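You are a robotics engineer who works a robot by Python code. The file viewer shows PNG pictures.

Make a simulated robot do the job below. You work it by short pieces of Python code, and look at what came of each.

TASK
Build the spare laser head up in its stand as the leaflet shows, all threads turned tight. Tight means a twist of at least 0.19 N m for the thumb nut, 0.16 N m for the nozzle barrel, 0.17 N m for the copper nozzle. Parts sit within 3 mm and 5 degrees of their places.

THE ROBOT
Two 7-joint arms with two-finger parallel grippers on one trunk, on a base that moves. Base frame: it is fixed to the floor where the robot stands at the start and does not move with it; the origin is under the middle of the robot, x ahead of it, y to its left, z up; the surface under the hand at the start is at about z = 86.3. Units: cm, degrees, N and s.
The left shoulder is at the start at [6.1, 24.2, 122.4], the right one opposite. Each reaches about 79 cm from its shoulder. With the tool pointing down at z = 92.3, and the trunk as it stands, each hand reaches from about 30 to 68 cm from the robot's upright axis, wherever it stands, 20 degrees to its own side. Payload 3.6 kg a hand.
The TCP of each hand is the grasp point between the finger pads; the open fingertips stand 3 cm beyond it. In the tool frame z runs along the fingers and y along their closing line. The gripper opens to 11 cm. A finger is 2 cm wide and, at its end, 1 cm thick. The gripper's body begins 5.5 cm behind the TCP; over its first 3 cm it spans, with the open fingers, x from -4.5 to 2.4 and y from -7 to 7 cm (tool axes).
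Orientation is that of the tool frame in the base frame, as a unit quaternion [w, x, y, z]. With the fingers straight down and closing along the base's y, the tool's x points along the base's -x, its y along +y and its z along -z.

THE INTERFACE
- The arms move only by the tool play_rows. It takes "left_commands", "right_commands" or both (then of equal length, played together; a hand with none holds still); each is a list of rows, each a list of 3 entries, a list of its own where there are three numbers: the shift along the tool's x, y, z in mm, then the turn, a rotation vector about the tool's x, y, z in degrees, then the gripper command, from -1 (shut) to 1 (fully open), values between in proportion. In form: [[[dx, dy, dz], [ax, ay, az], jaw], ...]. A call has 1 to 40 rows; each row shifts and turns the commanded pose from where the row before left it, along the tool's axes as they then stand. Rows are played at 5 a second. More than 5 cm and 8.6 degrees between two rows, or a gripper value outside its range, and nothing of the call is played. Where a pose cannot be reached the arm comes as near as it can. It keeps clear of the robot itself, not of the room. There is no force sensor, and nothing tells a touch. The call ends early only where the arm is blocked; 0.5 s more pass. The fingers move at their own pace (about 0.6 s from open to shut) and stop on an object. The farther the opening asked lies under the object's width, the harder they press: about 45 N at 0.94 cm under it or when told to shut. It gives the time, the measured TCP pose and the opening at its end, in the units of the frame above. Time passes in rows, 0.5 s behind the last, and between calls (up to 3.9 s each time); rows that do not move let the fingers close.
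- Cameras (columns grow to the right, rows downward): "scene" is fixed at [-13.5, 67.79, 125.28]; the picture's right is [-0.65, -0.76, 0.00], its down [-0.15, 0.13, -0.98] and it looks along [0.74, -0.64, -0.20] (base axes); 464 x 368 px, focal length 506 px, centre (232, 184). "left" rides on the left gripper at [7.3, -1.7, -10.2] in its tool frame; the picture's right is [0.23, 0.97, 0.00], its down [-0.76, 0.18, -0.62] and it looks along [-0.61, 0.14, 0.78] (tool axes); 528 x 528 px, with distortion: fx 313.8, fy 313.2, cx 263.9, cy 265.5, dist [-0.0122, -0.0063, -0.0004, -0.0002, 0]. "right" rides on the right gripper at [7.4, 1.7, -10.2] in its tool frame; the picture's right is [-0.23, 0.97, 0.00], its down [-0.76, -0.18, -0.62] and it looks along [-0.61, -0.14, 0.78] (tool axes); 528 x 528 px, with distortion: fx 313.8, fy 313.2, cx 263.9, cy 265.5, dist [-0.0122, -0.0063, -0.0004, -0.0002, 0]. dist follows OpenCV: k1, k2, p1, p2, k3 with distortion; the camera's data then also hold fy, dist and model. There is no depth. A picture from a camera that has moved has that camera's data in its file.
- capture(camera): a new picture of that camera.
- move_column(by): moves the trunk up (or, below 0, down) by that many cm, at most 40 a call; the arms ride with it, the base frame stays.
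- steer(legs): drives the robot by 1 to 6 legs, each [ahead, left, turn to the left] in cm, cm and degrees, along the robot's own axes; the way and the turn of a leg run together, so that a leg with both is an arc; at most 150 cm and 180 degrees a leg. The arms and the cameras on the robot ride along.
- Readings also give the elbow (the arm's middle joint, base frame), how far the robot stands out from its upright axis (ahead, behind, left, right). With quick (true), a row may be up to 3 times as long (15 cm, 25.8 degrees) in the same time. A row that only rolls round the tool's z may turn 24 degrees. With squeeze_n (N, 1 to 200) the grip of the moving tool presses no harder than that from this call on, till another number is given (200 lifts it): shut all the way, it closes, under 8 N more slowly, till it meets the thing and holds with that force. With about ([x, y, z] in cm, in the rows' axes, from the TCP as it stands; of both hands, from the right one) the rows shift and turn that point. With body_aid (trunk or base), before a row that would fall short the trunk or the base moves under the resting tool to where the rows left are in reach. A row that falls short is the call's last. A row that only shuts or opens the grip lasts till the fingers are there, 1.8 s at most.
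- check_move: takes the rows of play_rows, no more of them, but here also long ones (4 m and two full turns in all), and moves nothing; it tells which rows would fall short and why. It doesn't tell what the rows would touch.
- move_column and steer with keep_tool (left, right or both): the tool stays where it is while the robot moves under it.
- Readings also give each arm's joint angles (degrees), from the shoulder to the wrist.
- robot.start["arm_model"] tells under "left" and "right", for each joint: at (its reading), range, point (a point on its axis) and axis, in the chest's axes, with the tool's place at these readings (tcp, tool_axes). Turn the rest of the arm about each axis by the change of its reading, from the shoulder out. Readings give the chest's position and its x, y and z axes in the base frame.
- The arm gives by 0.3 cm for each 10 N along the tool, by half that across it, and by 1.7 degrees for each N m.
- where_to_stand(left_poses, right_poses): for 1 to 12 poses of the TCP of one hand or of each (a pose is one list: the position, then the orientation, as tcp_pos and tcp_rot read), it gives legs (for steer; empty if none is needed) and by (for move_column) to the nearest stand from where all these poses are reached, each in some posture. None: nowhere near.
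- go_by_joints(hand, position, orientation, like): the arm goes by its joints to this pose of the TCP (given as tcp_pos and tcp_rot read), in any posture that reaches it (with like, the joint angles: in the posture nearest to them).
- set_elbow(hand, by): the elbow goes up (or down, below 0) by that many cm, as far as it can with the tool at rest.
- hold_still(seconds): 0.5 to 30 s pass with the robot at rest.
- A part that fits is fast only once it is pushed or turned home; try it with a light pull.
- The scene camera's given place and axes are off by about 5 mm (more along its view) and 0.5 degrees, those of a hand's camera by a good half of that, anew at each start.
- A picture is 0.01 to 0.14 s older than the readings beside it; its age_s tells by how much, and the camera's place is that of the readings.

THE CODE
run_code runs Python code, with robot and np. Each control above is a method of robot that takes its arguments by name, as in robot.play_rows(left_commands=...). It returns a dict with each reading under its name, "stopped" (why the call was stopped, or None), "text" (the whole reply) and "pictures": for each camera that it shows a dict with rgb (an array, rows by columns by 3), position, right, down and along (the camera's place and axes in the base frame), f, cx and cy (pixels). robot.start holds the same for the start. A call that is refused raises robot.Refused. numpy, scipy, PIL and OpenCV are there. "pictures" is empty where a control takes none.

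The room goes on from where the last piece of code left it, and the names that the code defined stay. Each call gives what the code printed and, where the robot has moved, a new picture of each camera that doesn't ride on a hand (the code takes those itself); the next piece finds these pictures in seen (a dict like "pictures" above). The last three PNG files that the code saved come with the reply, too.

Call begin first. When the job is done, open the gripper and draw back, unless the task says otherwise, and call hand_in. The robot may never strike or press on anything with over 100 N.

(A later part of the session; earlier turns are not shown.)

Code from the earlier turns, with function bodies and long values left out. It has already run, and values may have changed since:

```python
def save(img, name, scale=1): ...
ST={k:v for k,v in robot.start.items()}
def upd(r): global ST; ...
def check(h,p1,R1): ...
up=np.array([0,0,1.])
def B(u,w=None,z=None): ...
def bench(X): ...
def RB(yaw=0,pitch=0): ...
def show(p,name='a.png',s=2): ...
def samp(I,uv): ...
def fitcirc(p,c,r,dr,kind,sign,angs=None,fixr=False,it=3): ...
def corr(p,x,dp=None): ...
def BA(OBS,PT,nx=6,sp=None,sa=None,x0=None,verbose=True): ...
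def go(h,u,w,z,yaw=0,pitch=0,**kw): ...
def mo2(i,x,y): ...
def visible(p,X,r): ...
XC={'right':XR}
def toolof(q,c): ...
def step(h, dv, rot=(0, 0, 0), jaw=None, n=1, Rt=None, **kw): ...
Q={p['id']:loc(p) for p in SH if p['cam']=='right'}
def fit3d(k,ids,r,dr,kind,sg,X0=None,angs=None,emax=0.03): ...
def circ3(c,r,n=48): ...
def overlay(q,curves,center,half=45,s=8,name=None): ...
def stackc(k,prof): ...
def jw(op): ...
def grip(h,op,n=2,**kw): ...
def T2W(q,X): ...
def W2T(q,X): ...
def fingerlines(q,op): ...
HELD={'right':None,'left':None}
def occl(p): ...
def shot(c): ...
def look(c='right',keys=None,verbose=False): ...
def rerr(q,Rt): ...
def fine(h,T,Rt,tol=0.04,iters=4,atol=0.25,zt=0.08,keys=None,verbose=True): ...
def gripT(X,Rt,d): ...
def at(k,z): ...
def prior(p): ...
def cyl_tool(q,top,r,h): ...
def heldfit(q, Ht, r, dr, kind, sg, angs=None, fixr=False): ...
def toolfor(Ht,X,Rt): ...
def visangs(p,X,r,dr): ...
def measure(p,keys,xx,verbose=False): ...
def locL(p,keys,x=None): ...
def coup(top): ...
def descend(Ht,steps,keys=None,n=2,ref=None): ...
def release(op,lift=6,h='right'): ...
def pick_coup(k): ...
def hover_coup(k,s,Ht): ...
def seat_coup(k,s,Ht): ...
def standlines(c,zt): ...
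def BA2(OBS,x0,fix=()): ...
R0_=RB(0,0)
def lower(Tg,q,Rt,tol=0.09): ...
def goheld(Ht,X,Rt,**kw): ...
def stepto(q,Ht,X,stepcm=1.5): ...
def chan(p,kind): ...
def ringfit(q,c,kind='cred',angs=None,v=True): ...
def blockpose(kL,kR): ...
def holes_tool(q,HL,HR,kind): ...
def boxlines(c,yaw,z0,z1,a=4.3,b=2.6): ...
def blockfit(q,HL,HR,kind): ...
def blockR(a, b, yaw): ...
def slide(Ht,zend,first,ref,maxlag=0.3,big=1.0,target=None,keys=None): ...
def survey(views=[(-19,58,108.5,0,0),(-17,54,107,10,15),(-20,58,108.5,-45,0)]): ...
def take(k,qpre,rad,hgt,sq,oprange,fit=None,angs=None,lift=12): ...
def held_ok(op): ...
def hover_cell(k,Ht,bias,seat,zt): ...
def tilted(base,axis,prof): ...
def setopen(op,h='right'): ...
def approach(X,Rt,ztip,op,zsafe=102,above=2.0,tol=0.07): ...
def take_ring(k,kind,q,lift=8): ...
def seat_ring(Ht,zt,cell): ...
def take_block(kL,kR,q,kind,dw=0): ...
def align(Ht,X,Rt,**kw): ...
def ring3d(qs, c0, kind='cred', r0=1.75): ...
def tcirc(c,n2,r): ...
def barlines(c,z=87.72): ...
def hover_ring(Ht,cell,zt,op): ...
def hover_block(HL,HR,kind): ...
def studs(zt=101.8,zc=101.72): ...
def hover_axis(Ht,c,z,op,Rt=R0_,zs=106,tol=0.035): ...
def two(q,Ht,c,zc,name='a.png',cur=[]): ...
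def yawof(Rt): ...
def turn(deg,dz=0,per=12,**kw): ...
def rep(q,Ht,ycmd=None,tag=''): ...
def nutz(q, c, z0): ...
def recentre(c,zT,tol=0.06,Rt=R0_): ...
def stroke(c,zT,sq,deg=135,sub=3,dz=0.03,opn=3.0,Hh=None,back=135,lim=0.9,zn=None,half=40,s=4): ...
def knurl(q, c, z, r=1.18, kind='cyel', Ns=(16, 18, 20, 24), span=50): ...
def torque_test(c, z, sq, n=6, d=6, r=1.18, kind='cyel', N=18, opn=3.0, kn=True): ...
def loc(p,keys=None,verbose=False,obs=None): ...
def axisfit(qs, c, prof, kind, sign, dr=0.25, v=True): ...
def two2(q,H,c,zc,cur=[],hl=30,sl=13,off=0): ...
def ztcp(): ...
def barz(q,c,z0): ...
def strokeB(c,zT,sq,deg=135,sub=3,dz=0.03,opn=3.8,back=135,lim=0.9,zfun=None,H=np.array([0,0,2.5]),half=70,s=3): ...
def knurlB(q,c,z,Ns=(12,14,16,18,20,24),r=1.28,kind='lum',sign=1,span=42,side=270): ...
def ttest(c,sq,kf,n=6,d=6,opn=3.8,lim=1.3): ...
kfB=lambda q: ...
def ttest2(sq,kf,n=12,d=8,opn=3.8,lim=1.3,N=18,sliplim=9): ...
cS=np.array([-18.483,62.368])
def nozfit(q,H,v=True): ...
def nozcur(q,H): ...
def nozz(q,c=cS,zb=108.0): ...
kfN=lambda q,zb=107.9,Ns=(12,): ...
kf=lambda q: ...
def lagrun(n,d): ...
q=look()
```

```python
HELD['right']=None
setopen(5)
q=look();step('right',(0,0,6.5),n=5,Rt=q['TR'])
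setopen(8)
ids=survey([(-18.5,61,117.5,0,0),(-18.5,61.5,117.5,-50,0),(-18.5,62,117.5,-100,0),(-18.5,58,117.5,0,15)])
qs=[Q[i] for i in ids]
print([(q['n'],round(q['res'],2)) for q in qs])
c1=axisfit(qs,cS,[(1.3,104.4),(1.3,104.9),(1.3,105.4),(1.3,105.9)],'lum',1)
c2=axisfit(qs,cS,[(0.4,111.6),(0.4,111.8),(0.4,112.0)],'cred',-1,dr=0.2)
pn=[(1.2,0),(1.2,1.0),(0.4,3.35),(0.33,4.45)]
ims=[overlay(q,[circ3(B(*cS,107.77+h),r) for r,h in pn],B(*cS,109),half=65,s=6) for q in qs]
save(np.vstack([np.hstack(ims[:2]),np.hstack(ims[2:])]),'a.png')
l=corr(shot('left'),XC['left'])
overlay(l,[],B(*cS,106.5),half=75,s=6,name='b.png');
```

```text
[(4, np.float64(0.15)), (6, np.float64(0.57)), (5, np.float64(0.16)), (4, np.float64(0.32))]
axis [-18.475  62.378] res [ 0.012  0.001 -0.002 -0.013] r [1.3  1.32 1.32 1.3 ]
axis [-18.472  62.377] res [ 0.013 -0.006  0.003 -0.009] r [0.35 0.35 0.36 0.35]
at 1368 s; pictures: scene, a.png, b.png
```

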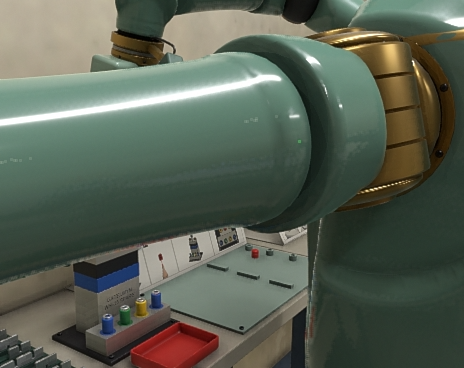

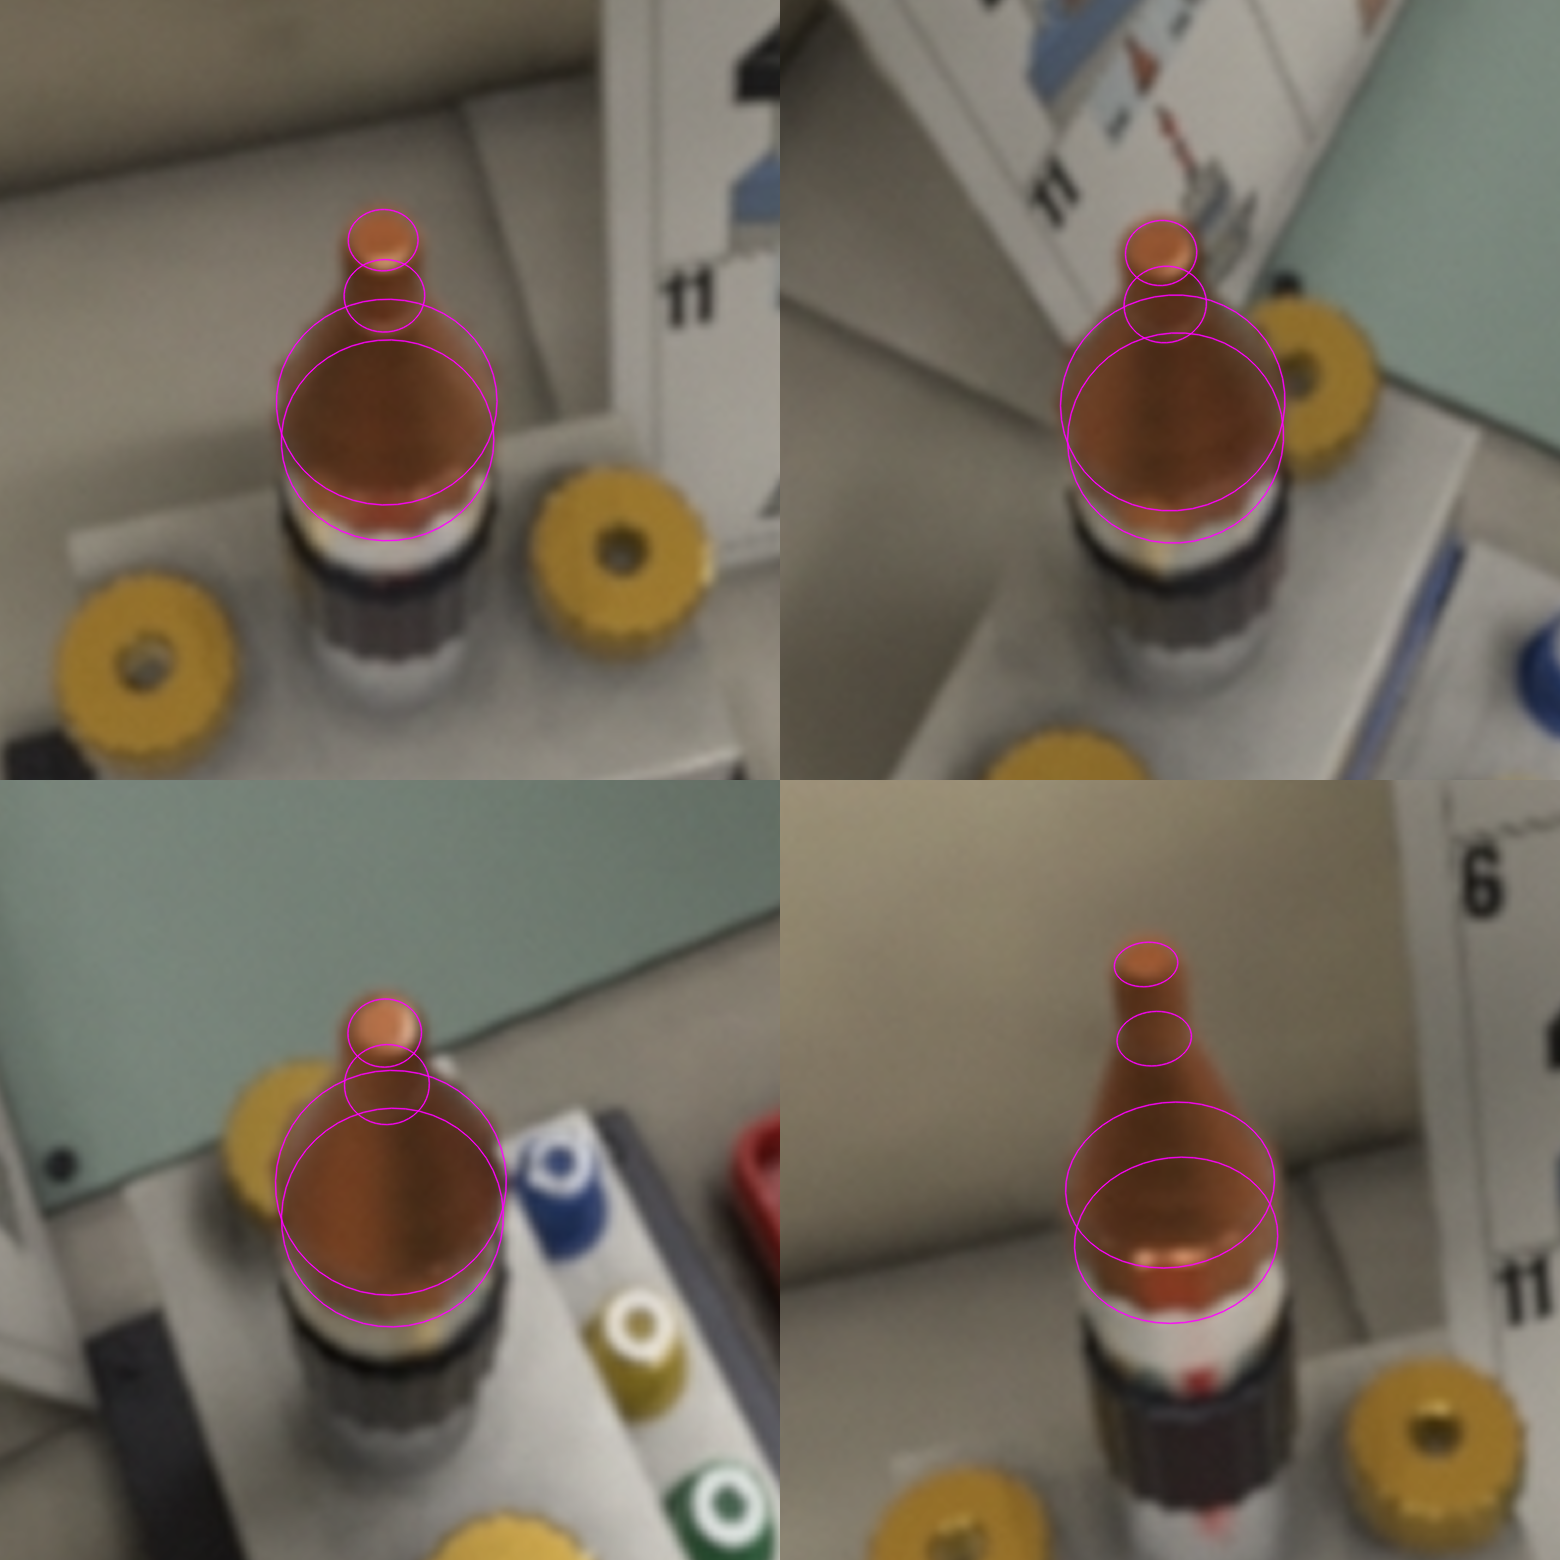

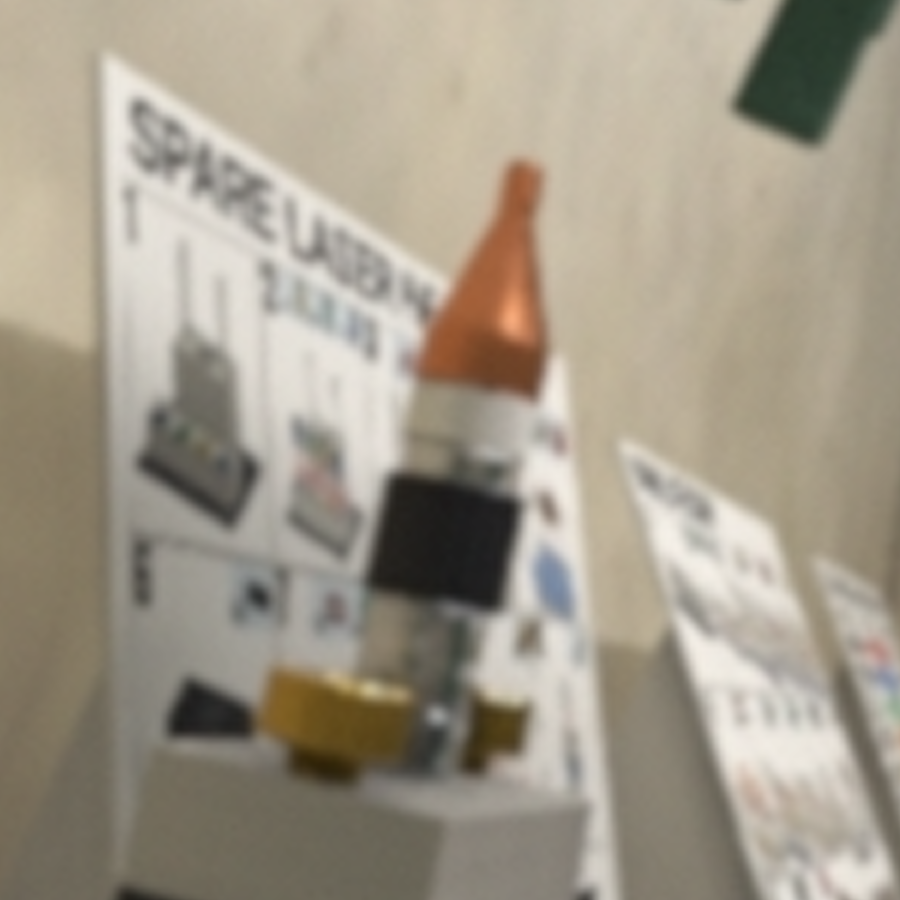

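```python
cT=np.array([-18.474,62.377])
go('right',-4,58,118.5);go('right',20,58,102)
cC=np.array([22.048,60.19])
setopen(2.8)
Tg,q=approach(B(*cC,87),R0_,86.95,2.8,zsafe=98,above=2.4)
pc=[(0.72,0),(0.75,0.9),(0.75,1.45),(0.62,1.62)]
cur=[circ3(B(*cC,86.72+h),r) for r,h in pc]
i0=overlay(q,cur,B(*cC,87.5),half=39,s=10);print(q['used'])
def capfit(q,H,v=True):
    X=T2W(q,H);ax=-q['TR'].apply([0,0,1]);y=yawof(q['TR'])
    f=fitcirc(q,X,0.72,0.2,'cred',-1,np.arange(210,331,6)+y,fixr=True)
    g=fitcirc(q,X+1.62*ax,0.65,0.2,'cred',-1,np.arange(30,151,6)+y,fixr=True)
    a=W2T(q,f[0]);b=W2T(q,g[0]) if g is not None else None
    if v: print('  base',a,round(f[2],3),'top',b,None if g is None else round(g[2],3))
    return a,b
Hc=W2T(q,B(*cC,86.72));print(Hc);capfit(q,Hc)
q=lower(Tg,q,R0_,tol=0.06);print(q['used'],bench(q['T']))
Hc=W2T(q,B(*cC,86.72));print(Hc);capfit(q,Hc)
i1=overlay(q,[],B(*cC,87.5),half=65,s=6)
save(np.hstack([i0,i1]),'a.png')
```

```text
fine n 2 res 0.09 err [ 0.216  0.069 -0.014] ang [-0.209 -0.034  0.1  ]
 fine n 2 res 0.05 err [-0.034 -0.004 -0.047] ang [-0.165  0.02   0.064]
['h1', 'h2']
[0.005 0.05  5.677]
  base [0.023 0.054 5.677] 0.005 top [-0.102  0.072  4.057] 0.01
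 fine n 2 res 0.11 err [0.004 0.003 0.068] ang [-0.19  -0.049  0.094]
['h1', 'h2'] [22.044 60.187 89.882]
[-0.006  0.007  3.162]
  base [0.01  0.005 3.162] 0.01 top [-0.138  0.01   1.542] 0.006
at 1378 s; pictures: scene, a.png
```

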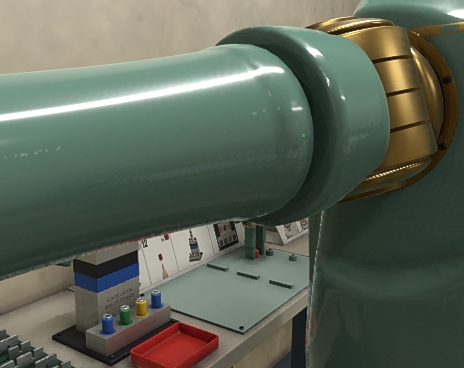

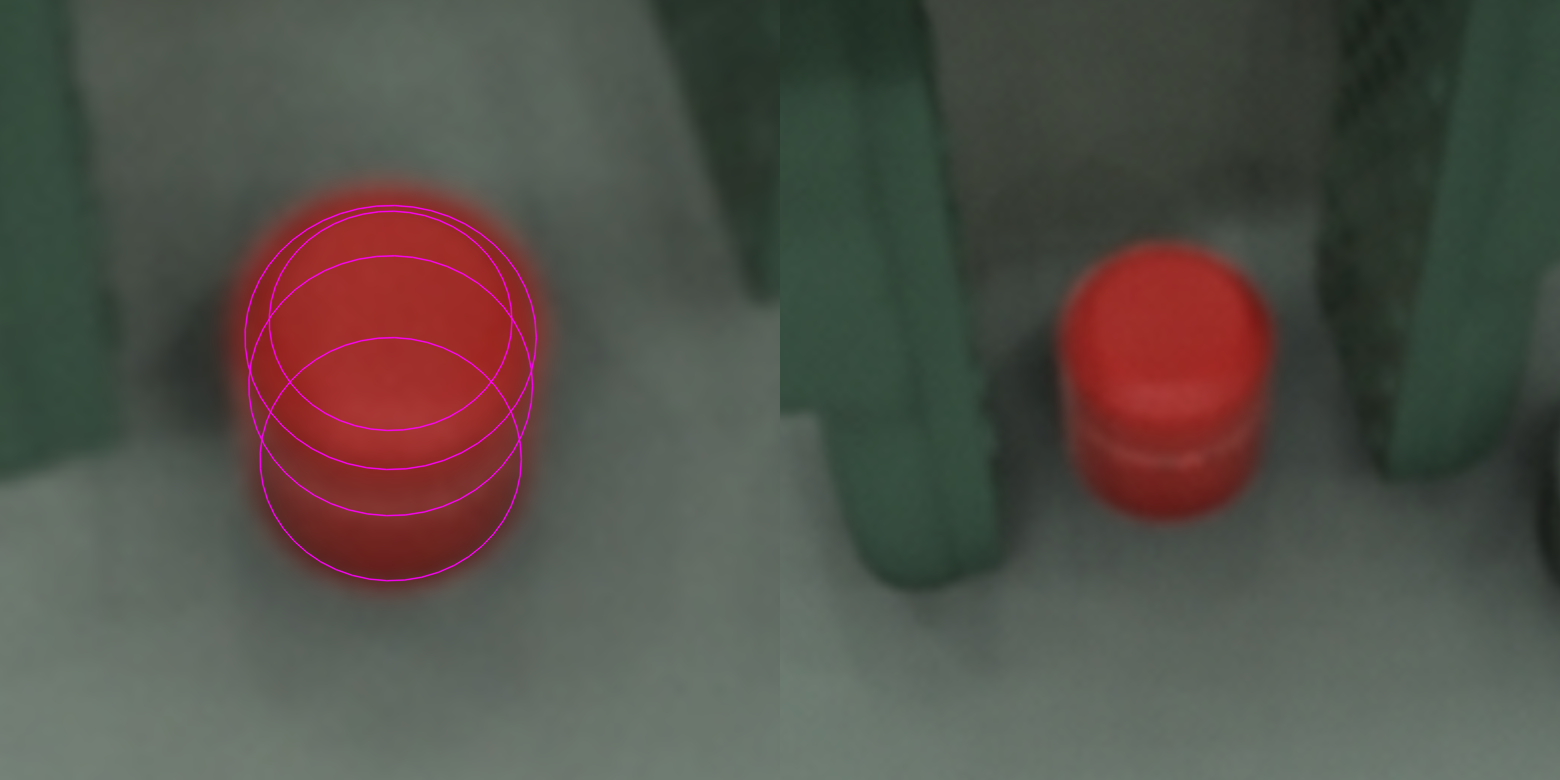

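```python
qpre=q;a0,b0=capfit(q,Hc)
opC=grip('right',0,n=3,squeeze_n=22);print(opC);assert 1.2<opC<1.75
HELD['right']=cyl_tool(qpre,B(*cC,86.72+1.8),0.85,1.8)
q=look();a1,b1=capfit(q,Hc);i0=overlay(q,[],T2W(q,Hc)+0.8*up,half=65,s=6)
step('right',(0,0,0.8),n=3,Rt=q['TR']);upd(robot.hold_still(seconds=1.5));q=look();held_ok(opC);a2,b2=capfit(q,Hc)
step('right',(0,0,4),n=4,Rt=q['TR']);q=look();held_ok(opC);a3,b3=capfit(q,Hc)
Hc1=Hc+(a3-a0);Hc1[2]=Hc[2];print(Hc1,ST['right_opening'])
pc=[(0.75,0),(0.78,1.5),(0.65,1.7)]
def capcur(q,H): return [(T2W(q,[[H[0]+r*np.cos(t),H[1]+r*np.sin(t),H[2]-h] for t in np.linspace(0,2*np.pi,50)]),(0,255,0)) for r,h in pc]
i1=overlay(q,capcur(q,Hc1),T2W(q,Hc)+0.8*up,half=65,s=6)
save(np.hstack([i0,i1]),'a.png')
```

```text
base [0.01  0.005 3.162] 0.01 top [-0.138  0.01   1.542] 0.006
1.5
  base [-0.002  0.003  3.162] 0.008 top [-0.107  0.015  1.542] 0.009
  base [ 0.019 -0.019  3.162] 0.013 top [-0.097  0.011  1.542] 0.014
  base [-0.011  0.001  3.162] 0.007 top [-0.116 -0.013  1.542] 0.009
[-0.026  0.003  3.162] 1.5
at 1383 s; pictures: scene, a.png
```

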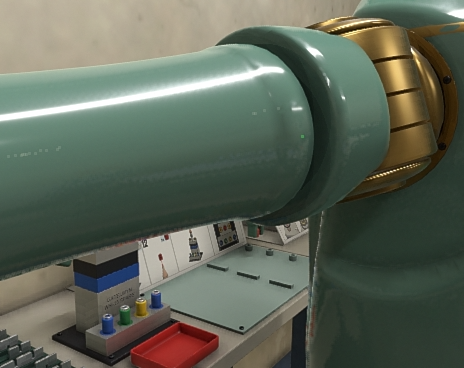

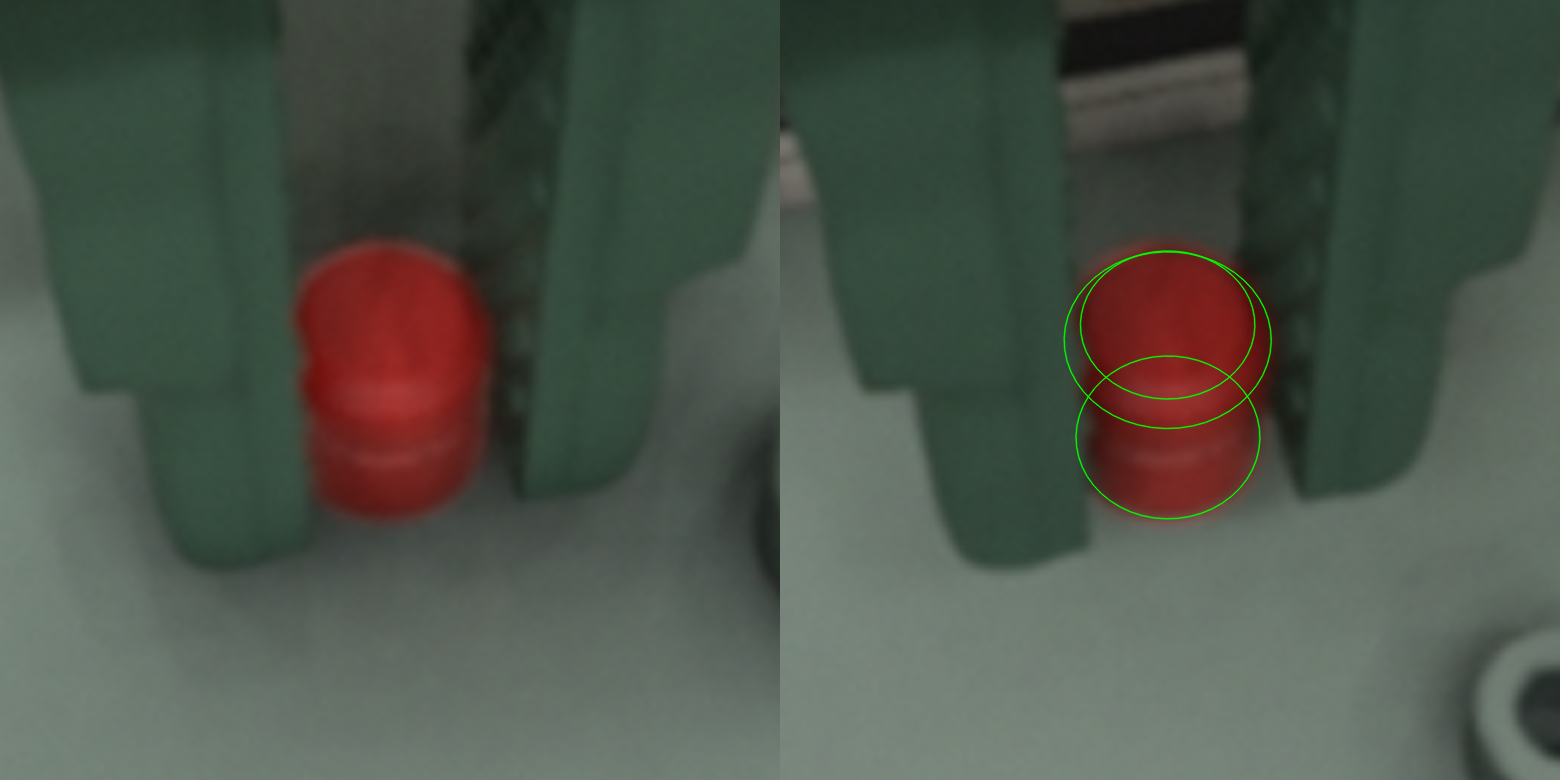

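```python
Hc=Hc1.copy();Hc[1]=0.012
goheld(Hc,B(5,58,94),R0_,step=1.2);held_ok(opC)
goheld(Hc,B(-4,58,107),R0_,step=1.2);held_ok(opC)
q=hover_axis(Hc,cT,114.6,opC,R0_,115,0.05)
capfit(q,Hc)
cur=[circ3(B(*cT,112.25),0.34),circ3(B(*cT,111.12),0.4)]+capcur(q,Hc)
i1=overlay(q,cur,B(*cT,113.5),half=65,s=6)
l=corr(shot('left'),XC['left'])
i2=overlay(l,cur,B(*cT,113),half=39,s=10)
save(np.hstack([i1,i2]),'a.png')
```

```text
align n 5 res 0.22 err [ 0.012 -0.022 -0.152] ang [-0.122  0.542  0.128]
 align n 4 res 0.2 err [-0.033 -0.004  0.049] ang [ 0.092 -0.241  0.222]
 align n 4 res 0.28 err [-0.    -0.025  0.079] ang [ 0.039 -0.178  0.182]
['t0', 't1', 't3', 'scrBL']
  base [-0.021 -0.001  3.162] 0.004 top [-0.083  0.021  1.542] 0.006
at 1395 s; pictures: scene, a.png
```

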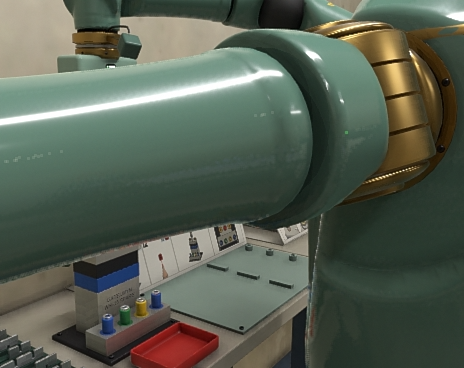

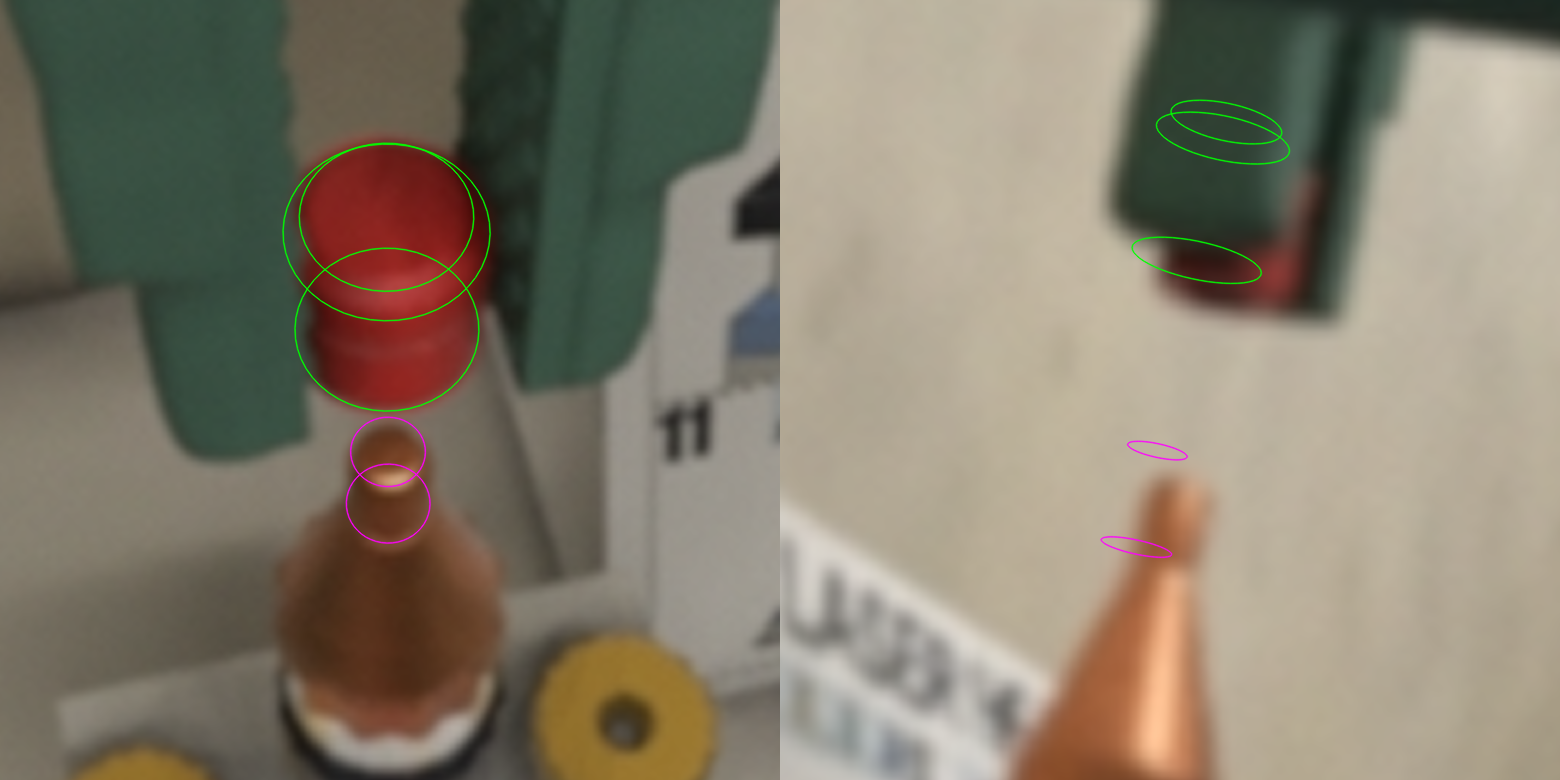

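```python
cT2=cT+[0,-0.02]
stepto(q,Hc,B(*cT2,112.6));q=align(Hc,B(*cT2,112.6),R0_,atol=0.4,tol=0.035,iters=6);print(q['used']);held_ok(opC)
save(two2(q,Hc,cT,112.3,off=0),'a.png')
q,zc=slide(Hc,110.9,[0.2,0.15,0.15,0.15,0.15,0.15],R0_,maxlag=0.17,big=0.15)
save(two2(q,Hc,cT,112.3,off=0),'b.png')
capfit(q,Hc);print(ST['right_opening'])
```

```text
align n 5 res 0.3 err [-0.054 -0.006  0.041] ang [-0.004 -0.224  0.213]
 align n 5 res 0.18 err [ 0.042 -0.016 -0.046] ang [ 0.006 -0.213  0.16 ]
 align n 5 res 0.32 err [0.012 0.006 0.   ] ang [ 0.061 -0.183  0.174]
['t0', 't1', 't2', 't3', 'scrBL']
 cmd 112.41 pos [-18.502  62.376 112.454] lag 0.05 n 4 ang [-0.02  -0.183  0.215]
 cmd 112.26 pos [-18.44   62.386 112.301] lag 0.05 n 4 ang [ 0.108 -0.2    0.182]
 cmd 112.11 pos [-18.45   62.328 112.14 ] lag 0.04 n 4 ang [ 0.009 -0.178  0.207]
 cmd 111.96 pos [-18.467  62.304 112.024] lag 0.07 n 5 ang [ 0.04  -0.152  0.161]
 cmd 111.81 pos [-18.443  62.355 111.919] lag 0.11 n 5 ang [ 0.096 -0.152  0.175]
 cmd 111.66 pos [-18.465  62.322 111.78 ] lag 0.12 n 5 ang [-0.008 -0.174  0.201]
 cmd 111.51 pos [-18.426  62.356 111.688] lag 0.18 n 4 ang [ 0.086 -0.163  0.213]
HANGS
  base [0.071 0.074 3.162] 0.019 top [-0.09   0.015  1.542] 0.008
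1.5
at 1401 s; pictures: scene, a.png, b.png
```

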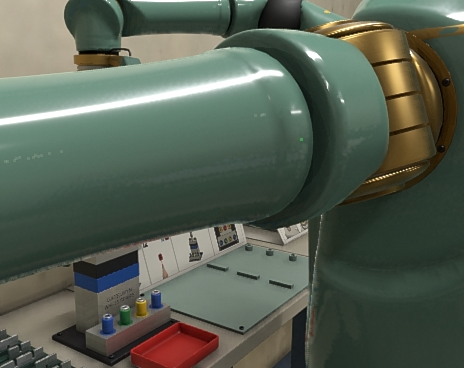

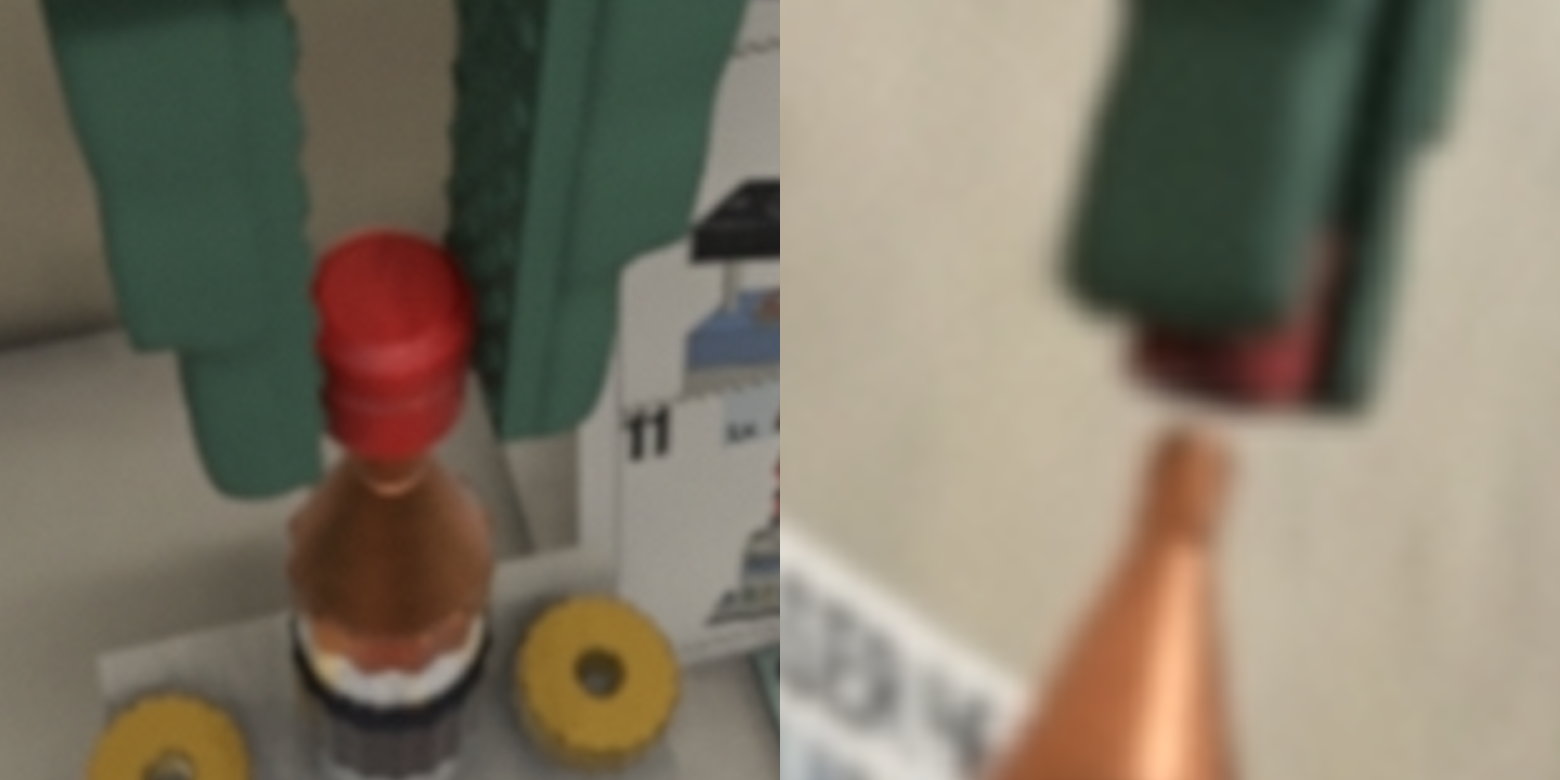

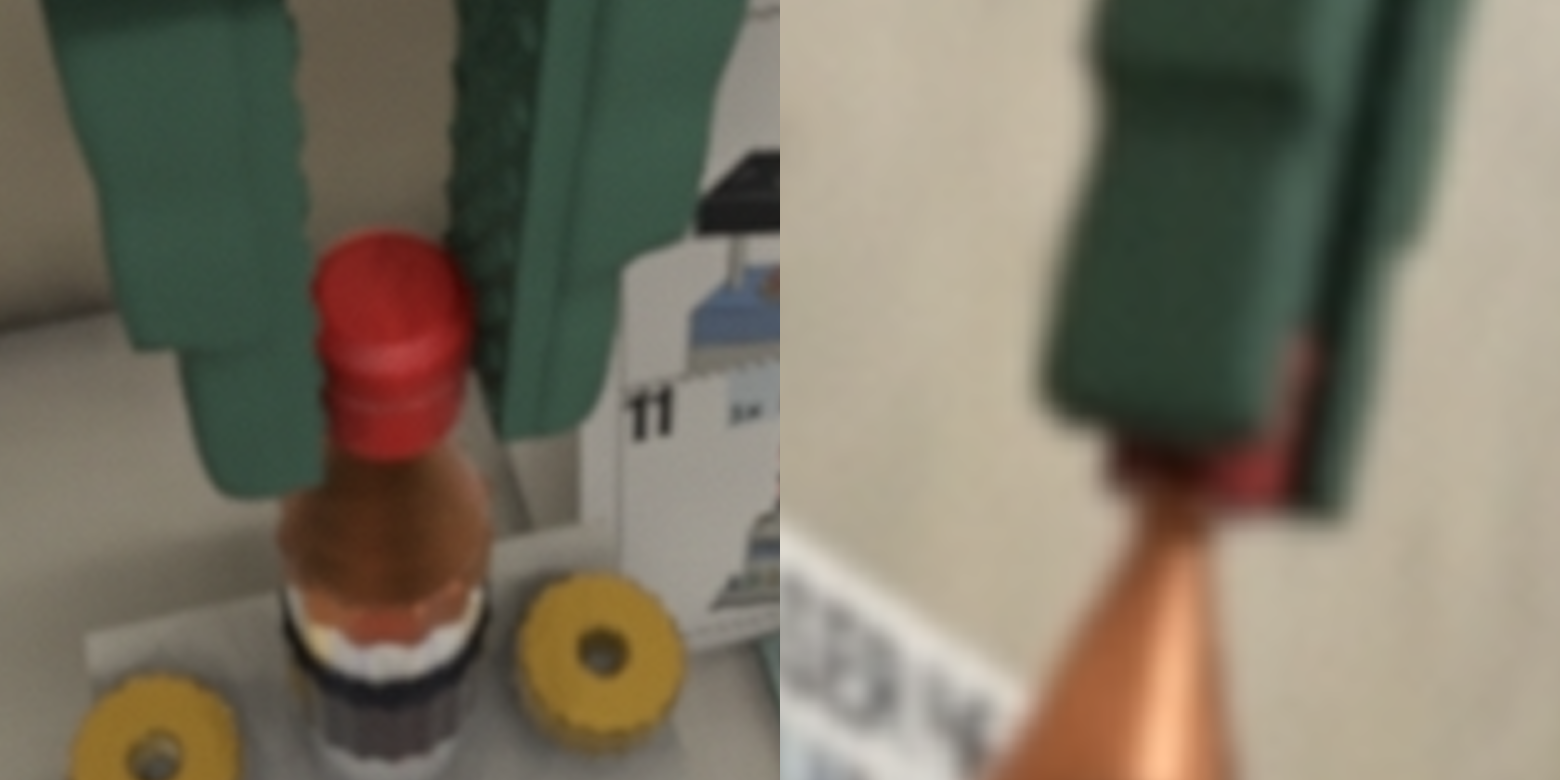

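```python
zs=[]
for i in range(10):
    step('right',(0,0,-0.15),n=2,Rt=q['TR']);zc-=0.15
    q=look();P_=bench(T2W(q,Hc));a,b=capfit(q,Hc,False);lag=P_[2]-zc;zs.append(P_[2])
    print('cmd',round(zc,2),'pos',P_,'enc',round(ztcp()-3.162,2),'lag',round(lag,2),'top',b[:2],'op',ST['right_opening'])
    if lag>0.72 or b[0]<-0.25: break
save(two2(q,Hc,cT,112.3,off=0),'b.png')
```

```text
cmd 111.36 pos [-18.448  62.321 111.531] enc 111.51 lag 0.18 top [-0.094  0.013] op 1.5
cmd 111.21 pos [-18.467  62.345 111.383] enc 111.34 lag 0.18 top [-0.094  0.012] op 1.5
cmd 111.06 pos [-18.494  62.335 111.228] enc 111.3 lag 0.17 top [-0.09   0.018] op 1.5
cmd 110.91 pos [-18.484  62.323 111.25 ] enc 111.28 lag 0.34 top [-0.093  0.017] op 1.5
cmd 110.76 pos [-18.5    62.34  111.219] enc 111.27 lag 0.46 top [-0.09   0.021] op 1.5
cmd 110.61 pos [-18.495  62.34  111.195] enc 111.26 lag 0.59 top [-0.089  0.014] op 1.5
cmd 110.46 pos [-18.507  62.338 111.197] enc 111.26 lag 0.74 top [-0.098  0.014] op 1.5
at 1405 s; pictures: scene, b.png
```

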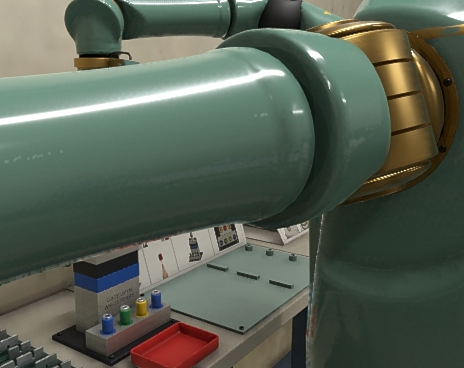

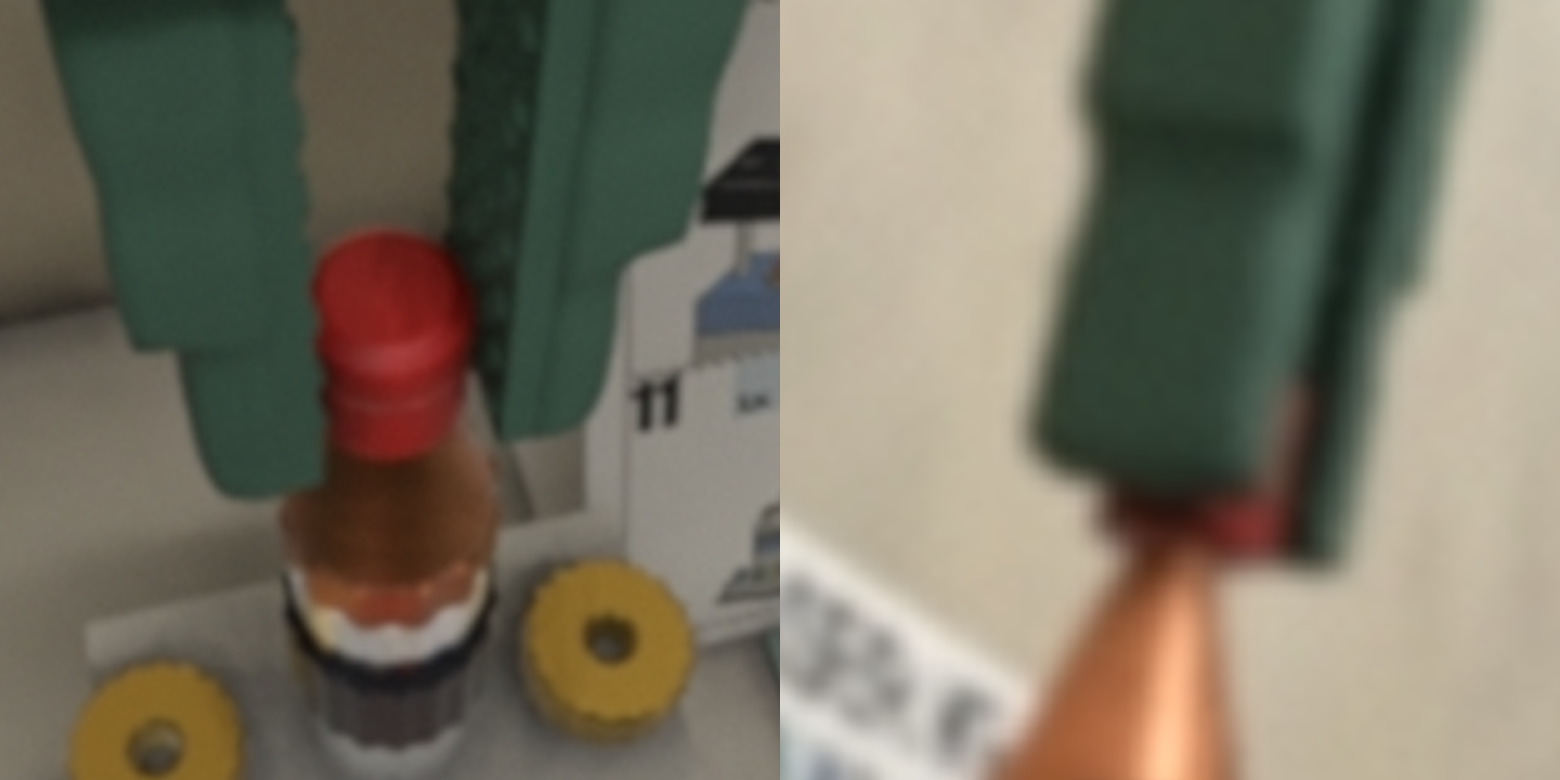

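```python
for d in(0.4,0.32,0.07,0.06):
    step('right',(0,0,d),n=2,Rt=q['TR']);zc+=d;q=look();P_=bench(T2W(q,Hc))
    print('cmd',round(zc,2),'pos',P_,'enc',round(ztcp()-3.162,2))
for d in(-0.3,-0.3,0.44):
    step('right',(0,0,d),n=2,Rt=q['TR']);zc+=d;q=look();P_=bench(T2W(q,Hc))
    print('cmd',round(zc,2),'pos',P_,'enc',round(ztcp()-3.162,2))
setopen(3.5);HELD['right']=None
q=look();i0=overlay(q,[],B(*cT,112),half=65,s=6)
step('right',(0,0,5),n=4,Rt=q['TR'])
q=look()
cur=[circ3(B(*cT,111.21+h),r) for r,h in pc]
i1=overlay(q,cur,B(*cT,111),half=65,s=6)
l=corr(shot('left'),XC['left'])
i2=overlay(l,[],B(*cT,109),half=65,s=6)
save(np.hstack([i1,i2]),'a.png')
```

```text
cmd 110.86 pos [-18.504  62.352 111.219] enc 111.28
cmd 111.18 pos [-18.441  62.366 111.324] enc 111.32
cmd 111.25 pos [-18.458  62.377 111.329] enc 111.32
cmd 111.31 pos [-18.477  62.406 111.341] enc 111.32
cmd 111.01 pos [-18.477  62.392 111.337] enc 111.32
cmd 110.71 pos [-18.458  62.353 111.319] enc 111.32
cmd 111.15 pos [-18.48   62.367 111.316] enc 111.32
at 1412 s; pictures: scene, a.png
```

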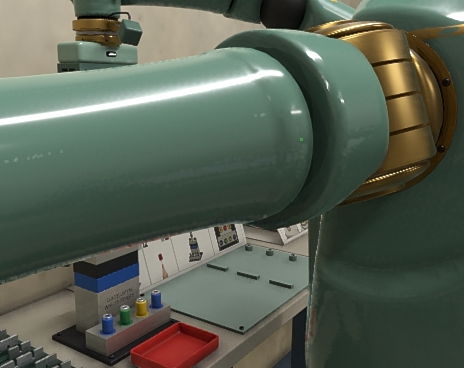

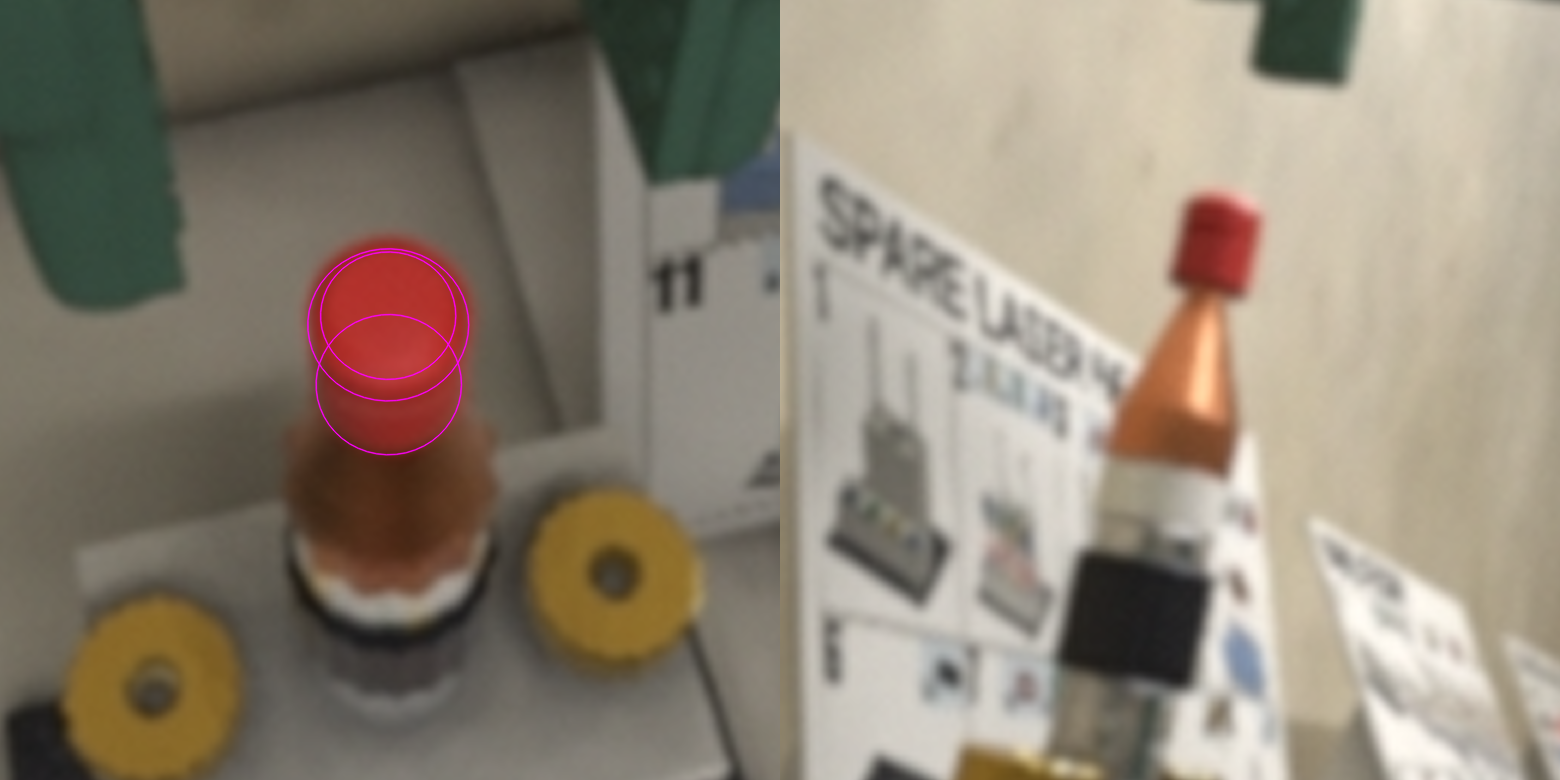

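```python
step('right',(0,0,-5),n=4,Rt=q['TR'])
q=align(Hc,B(*cT,111.33),R0_,atol=0.5,tol=0.06,zt=0.06,iters=3)
print(grip('right',0,n=3,squeeze_n=22));q=look();zc=bench(T2W(q,Hc))[2];print('start',zc,ztcp()-3.162,capfit(q,Hc,False)[1])
for d in(0.06,0.06,-0.4,-0.4,0.62):
    step('right',(0,0,d),n=2,Rt=q['TR']);zc+=d;q=look();P_=bench(T2W(q,Hc))
    print('cmd',round(zc,2),'pos',P_,'enc',round(ztcp()-3.162,2),capfit(q,Hc,False)[1])
```

```text
align n 4 res 0.1 err [-0.008  0.077  0.001] ang [ 0.015 -0.267  0.159]
 align n 5 res 0.31 err [ 0.053 -0.059  0.069] ang [ 0.052 -0.274  0.142]
 align n 5 res 0.18 err [ 0.028  0.013 -0.035] ang [-0.006 -0.216  0.187]
1.5
start 111.42100769194136 111.38799999999999 [-0.046  0.039  1.542]
cmd 111.48 pos [-18.452  62.386 111.429] enc 111.39 [-0.046  0.038  1.542]
cmd 111.54 pos [-18.476  62.399 111.403] enc 111.39 [-0.048  0.036  1.542]
cmd 111.14 pos [-18.481  62.365 111.405] enc 111.39 [-0.05   0.039  1.542]
cmd 110.74 pos [-18.477  62.382 111.422] enc 111.37 [-0.054  0.035  1.542]
cmd 111.36 pos [-18.464  62.38  111.355] enc 111.35 [-0.078  0.025  1.542]
at 1419 s; pictures: scene
```

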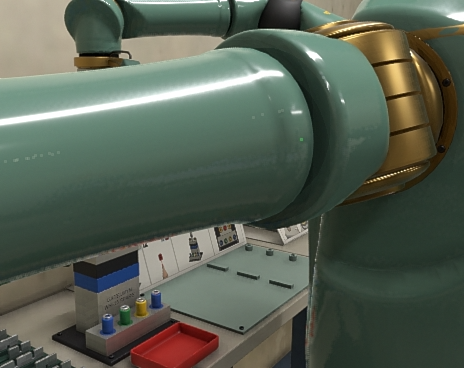

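```python
setopen(4);HELD['right']=None
q=look();step('right',(0,0,5),n=4,Rt=q['TR']);setopen(11)
print(check('right',B(-14,46,114),RB(0,35)))
go('right',-16,52,120,0,0)
go('right',-16,47,112,0,35)
q1=look();print(q1['used'],q1['res'])
l=corr(shot('left'),XC['left'])
save(np.hstack([q1['rgb'][::-1,::-1],l['rgb'][::-1,::-1]]),'a.png',1.6)
overlay(q1,[],B(*cT,100),half=130,s=4,name='b.png');
```

```text
every row is in reach
['t0', 't1', 't2', 't3'] 0.18668072456748064
at 1424 s; pictures: scene, a.png, b.png
```

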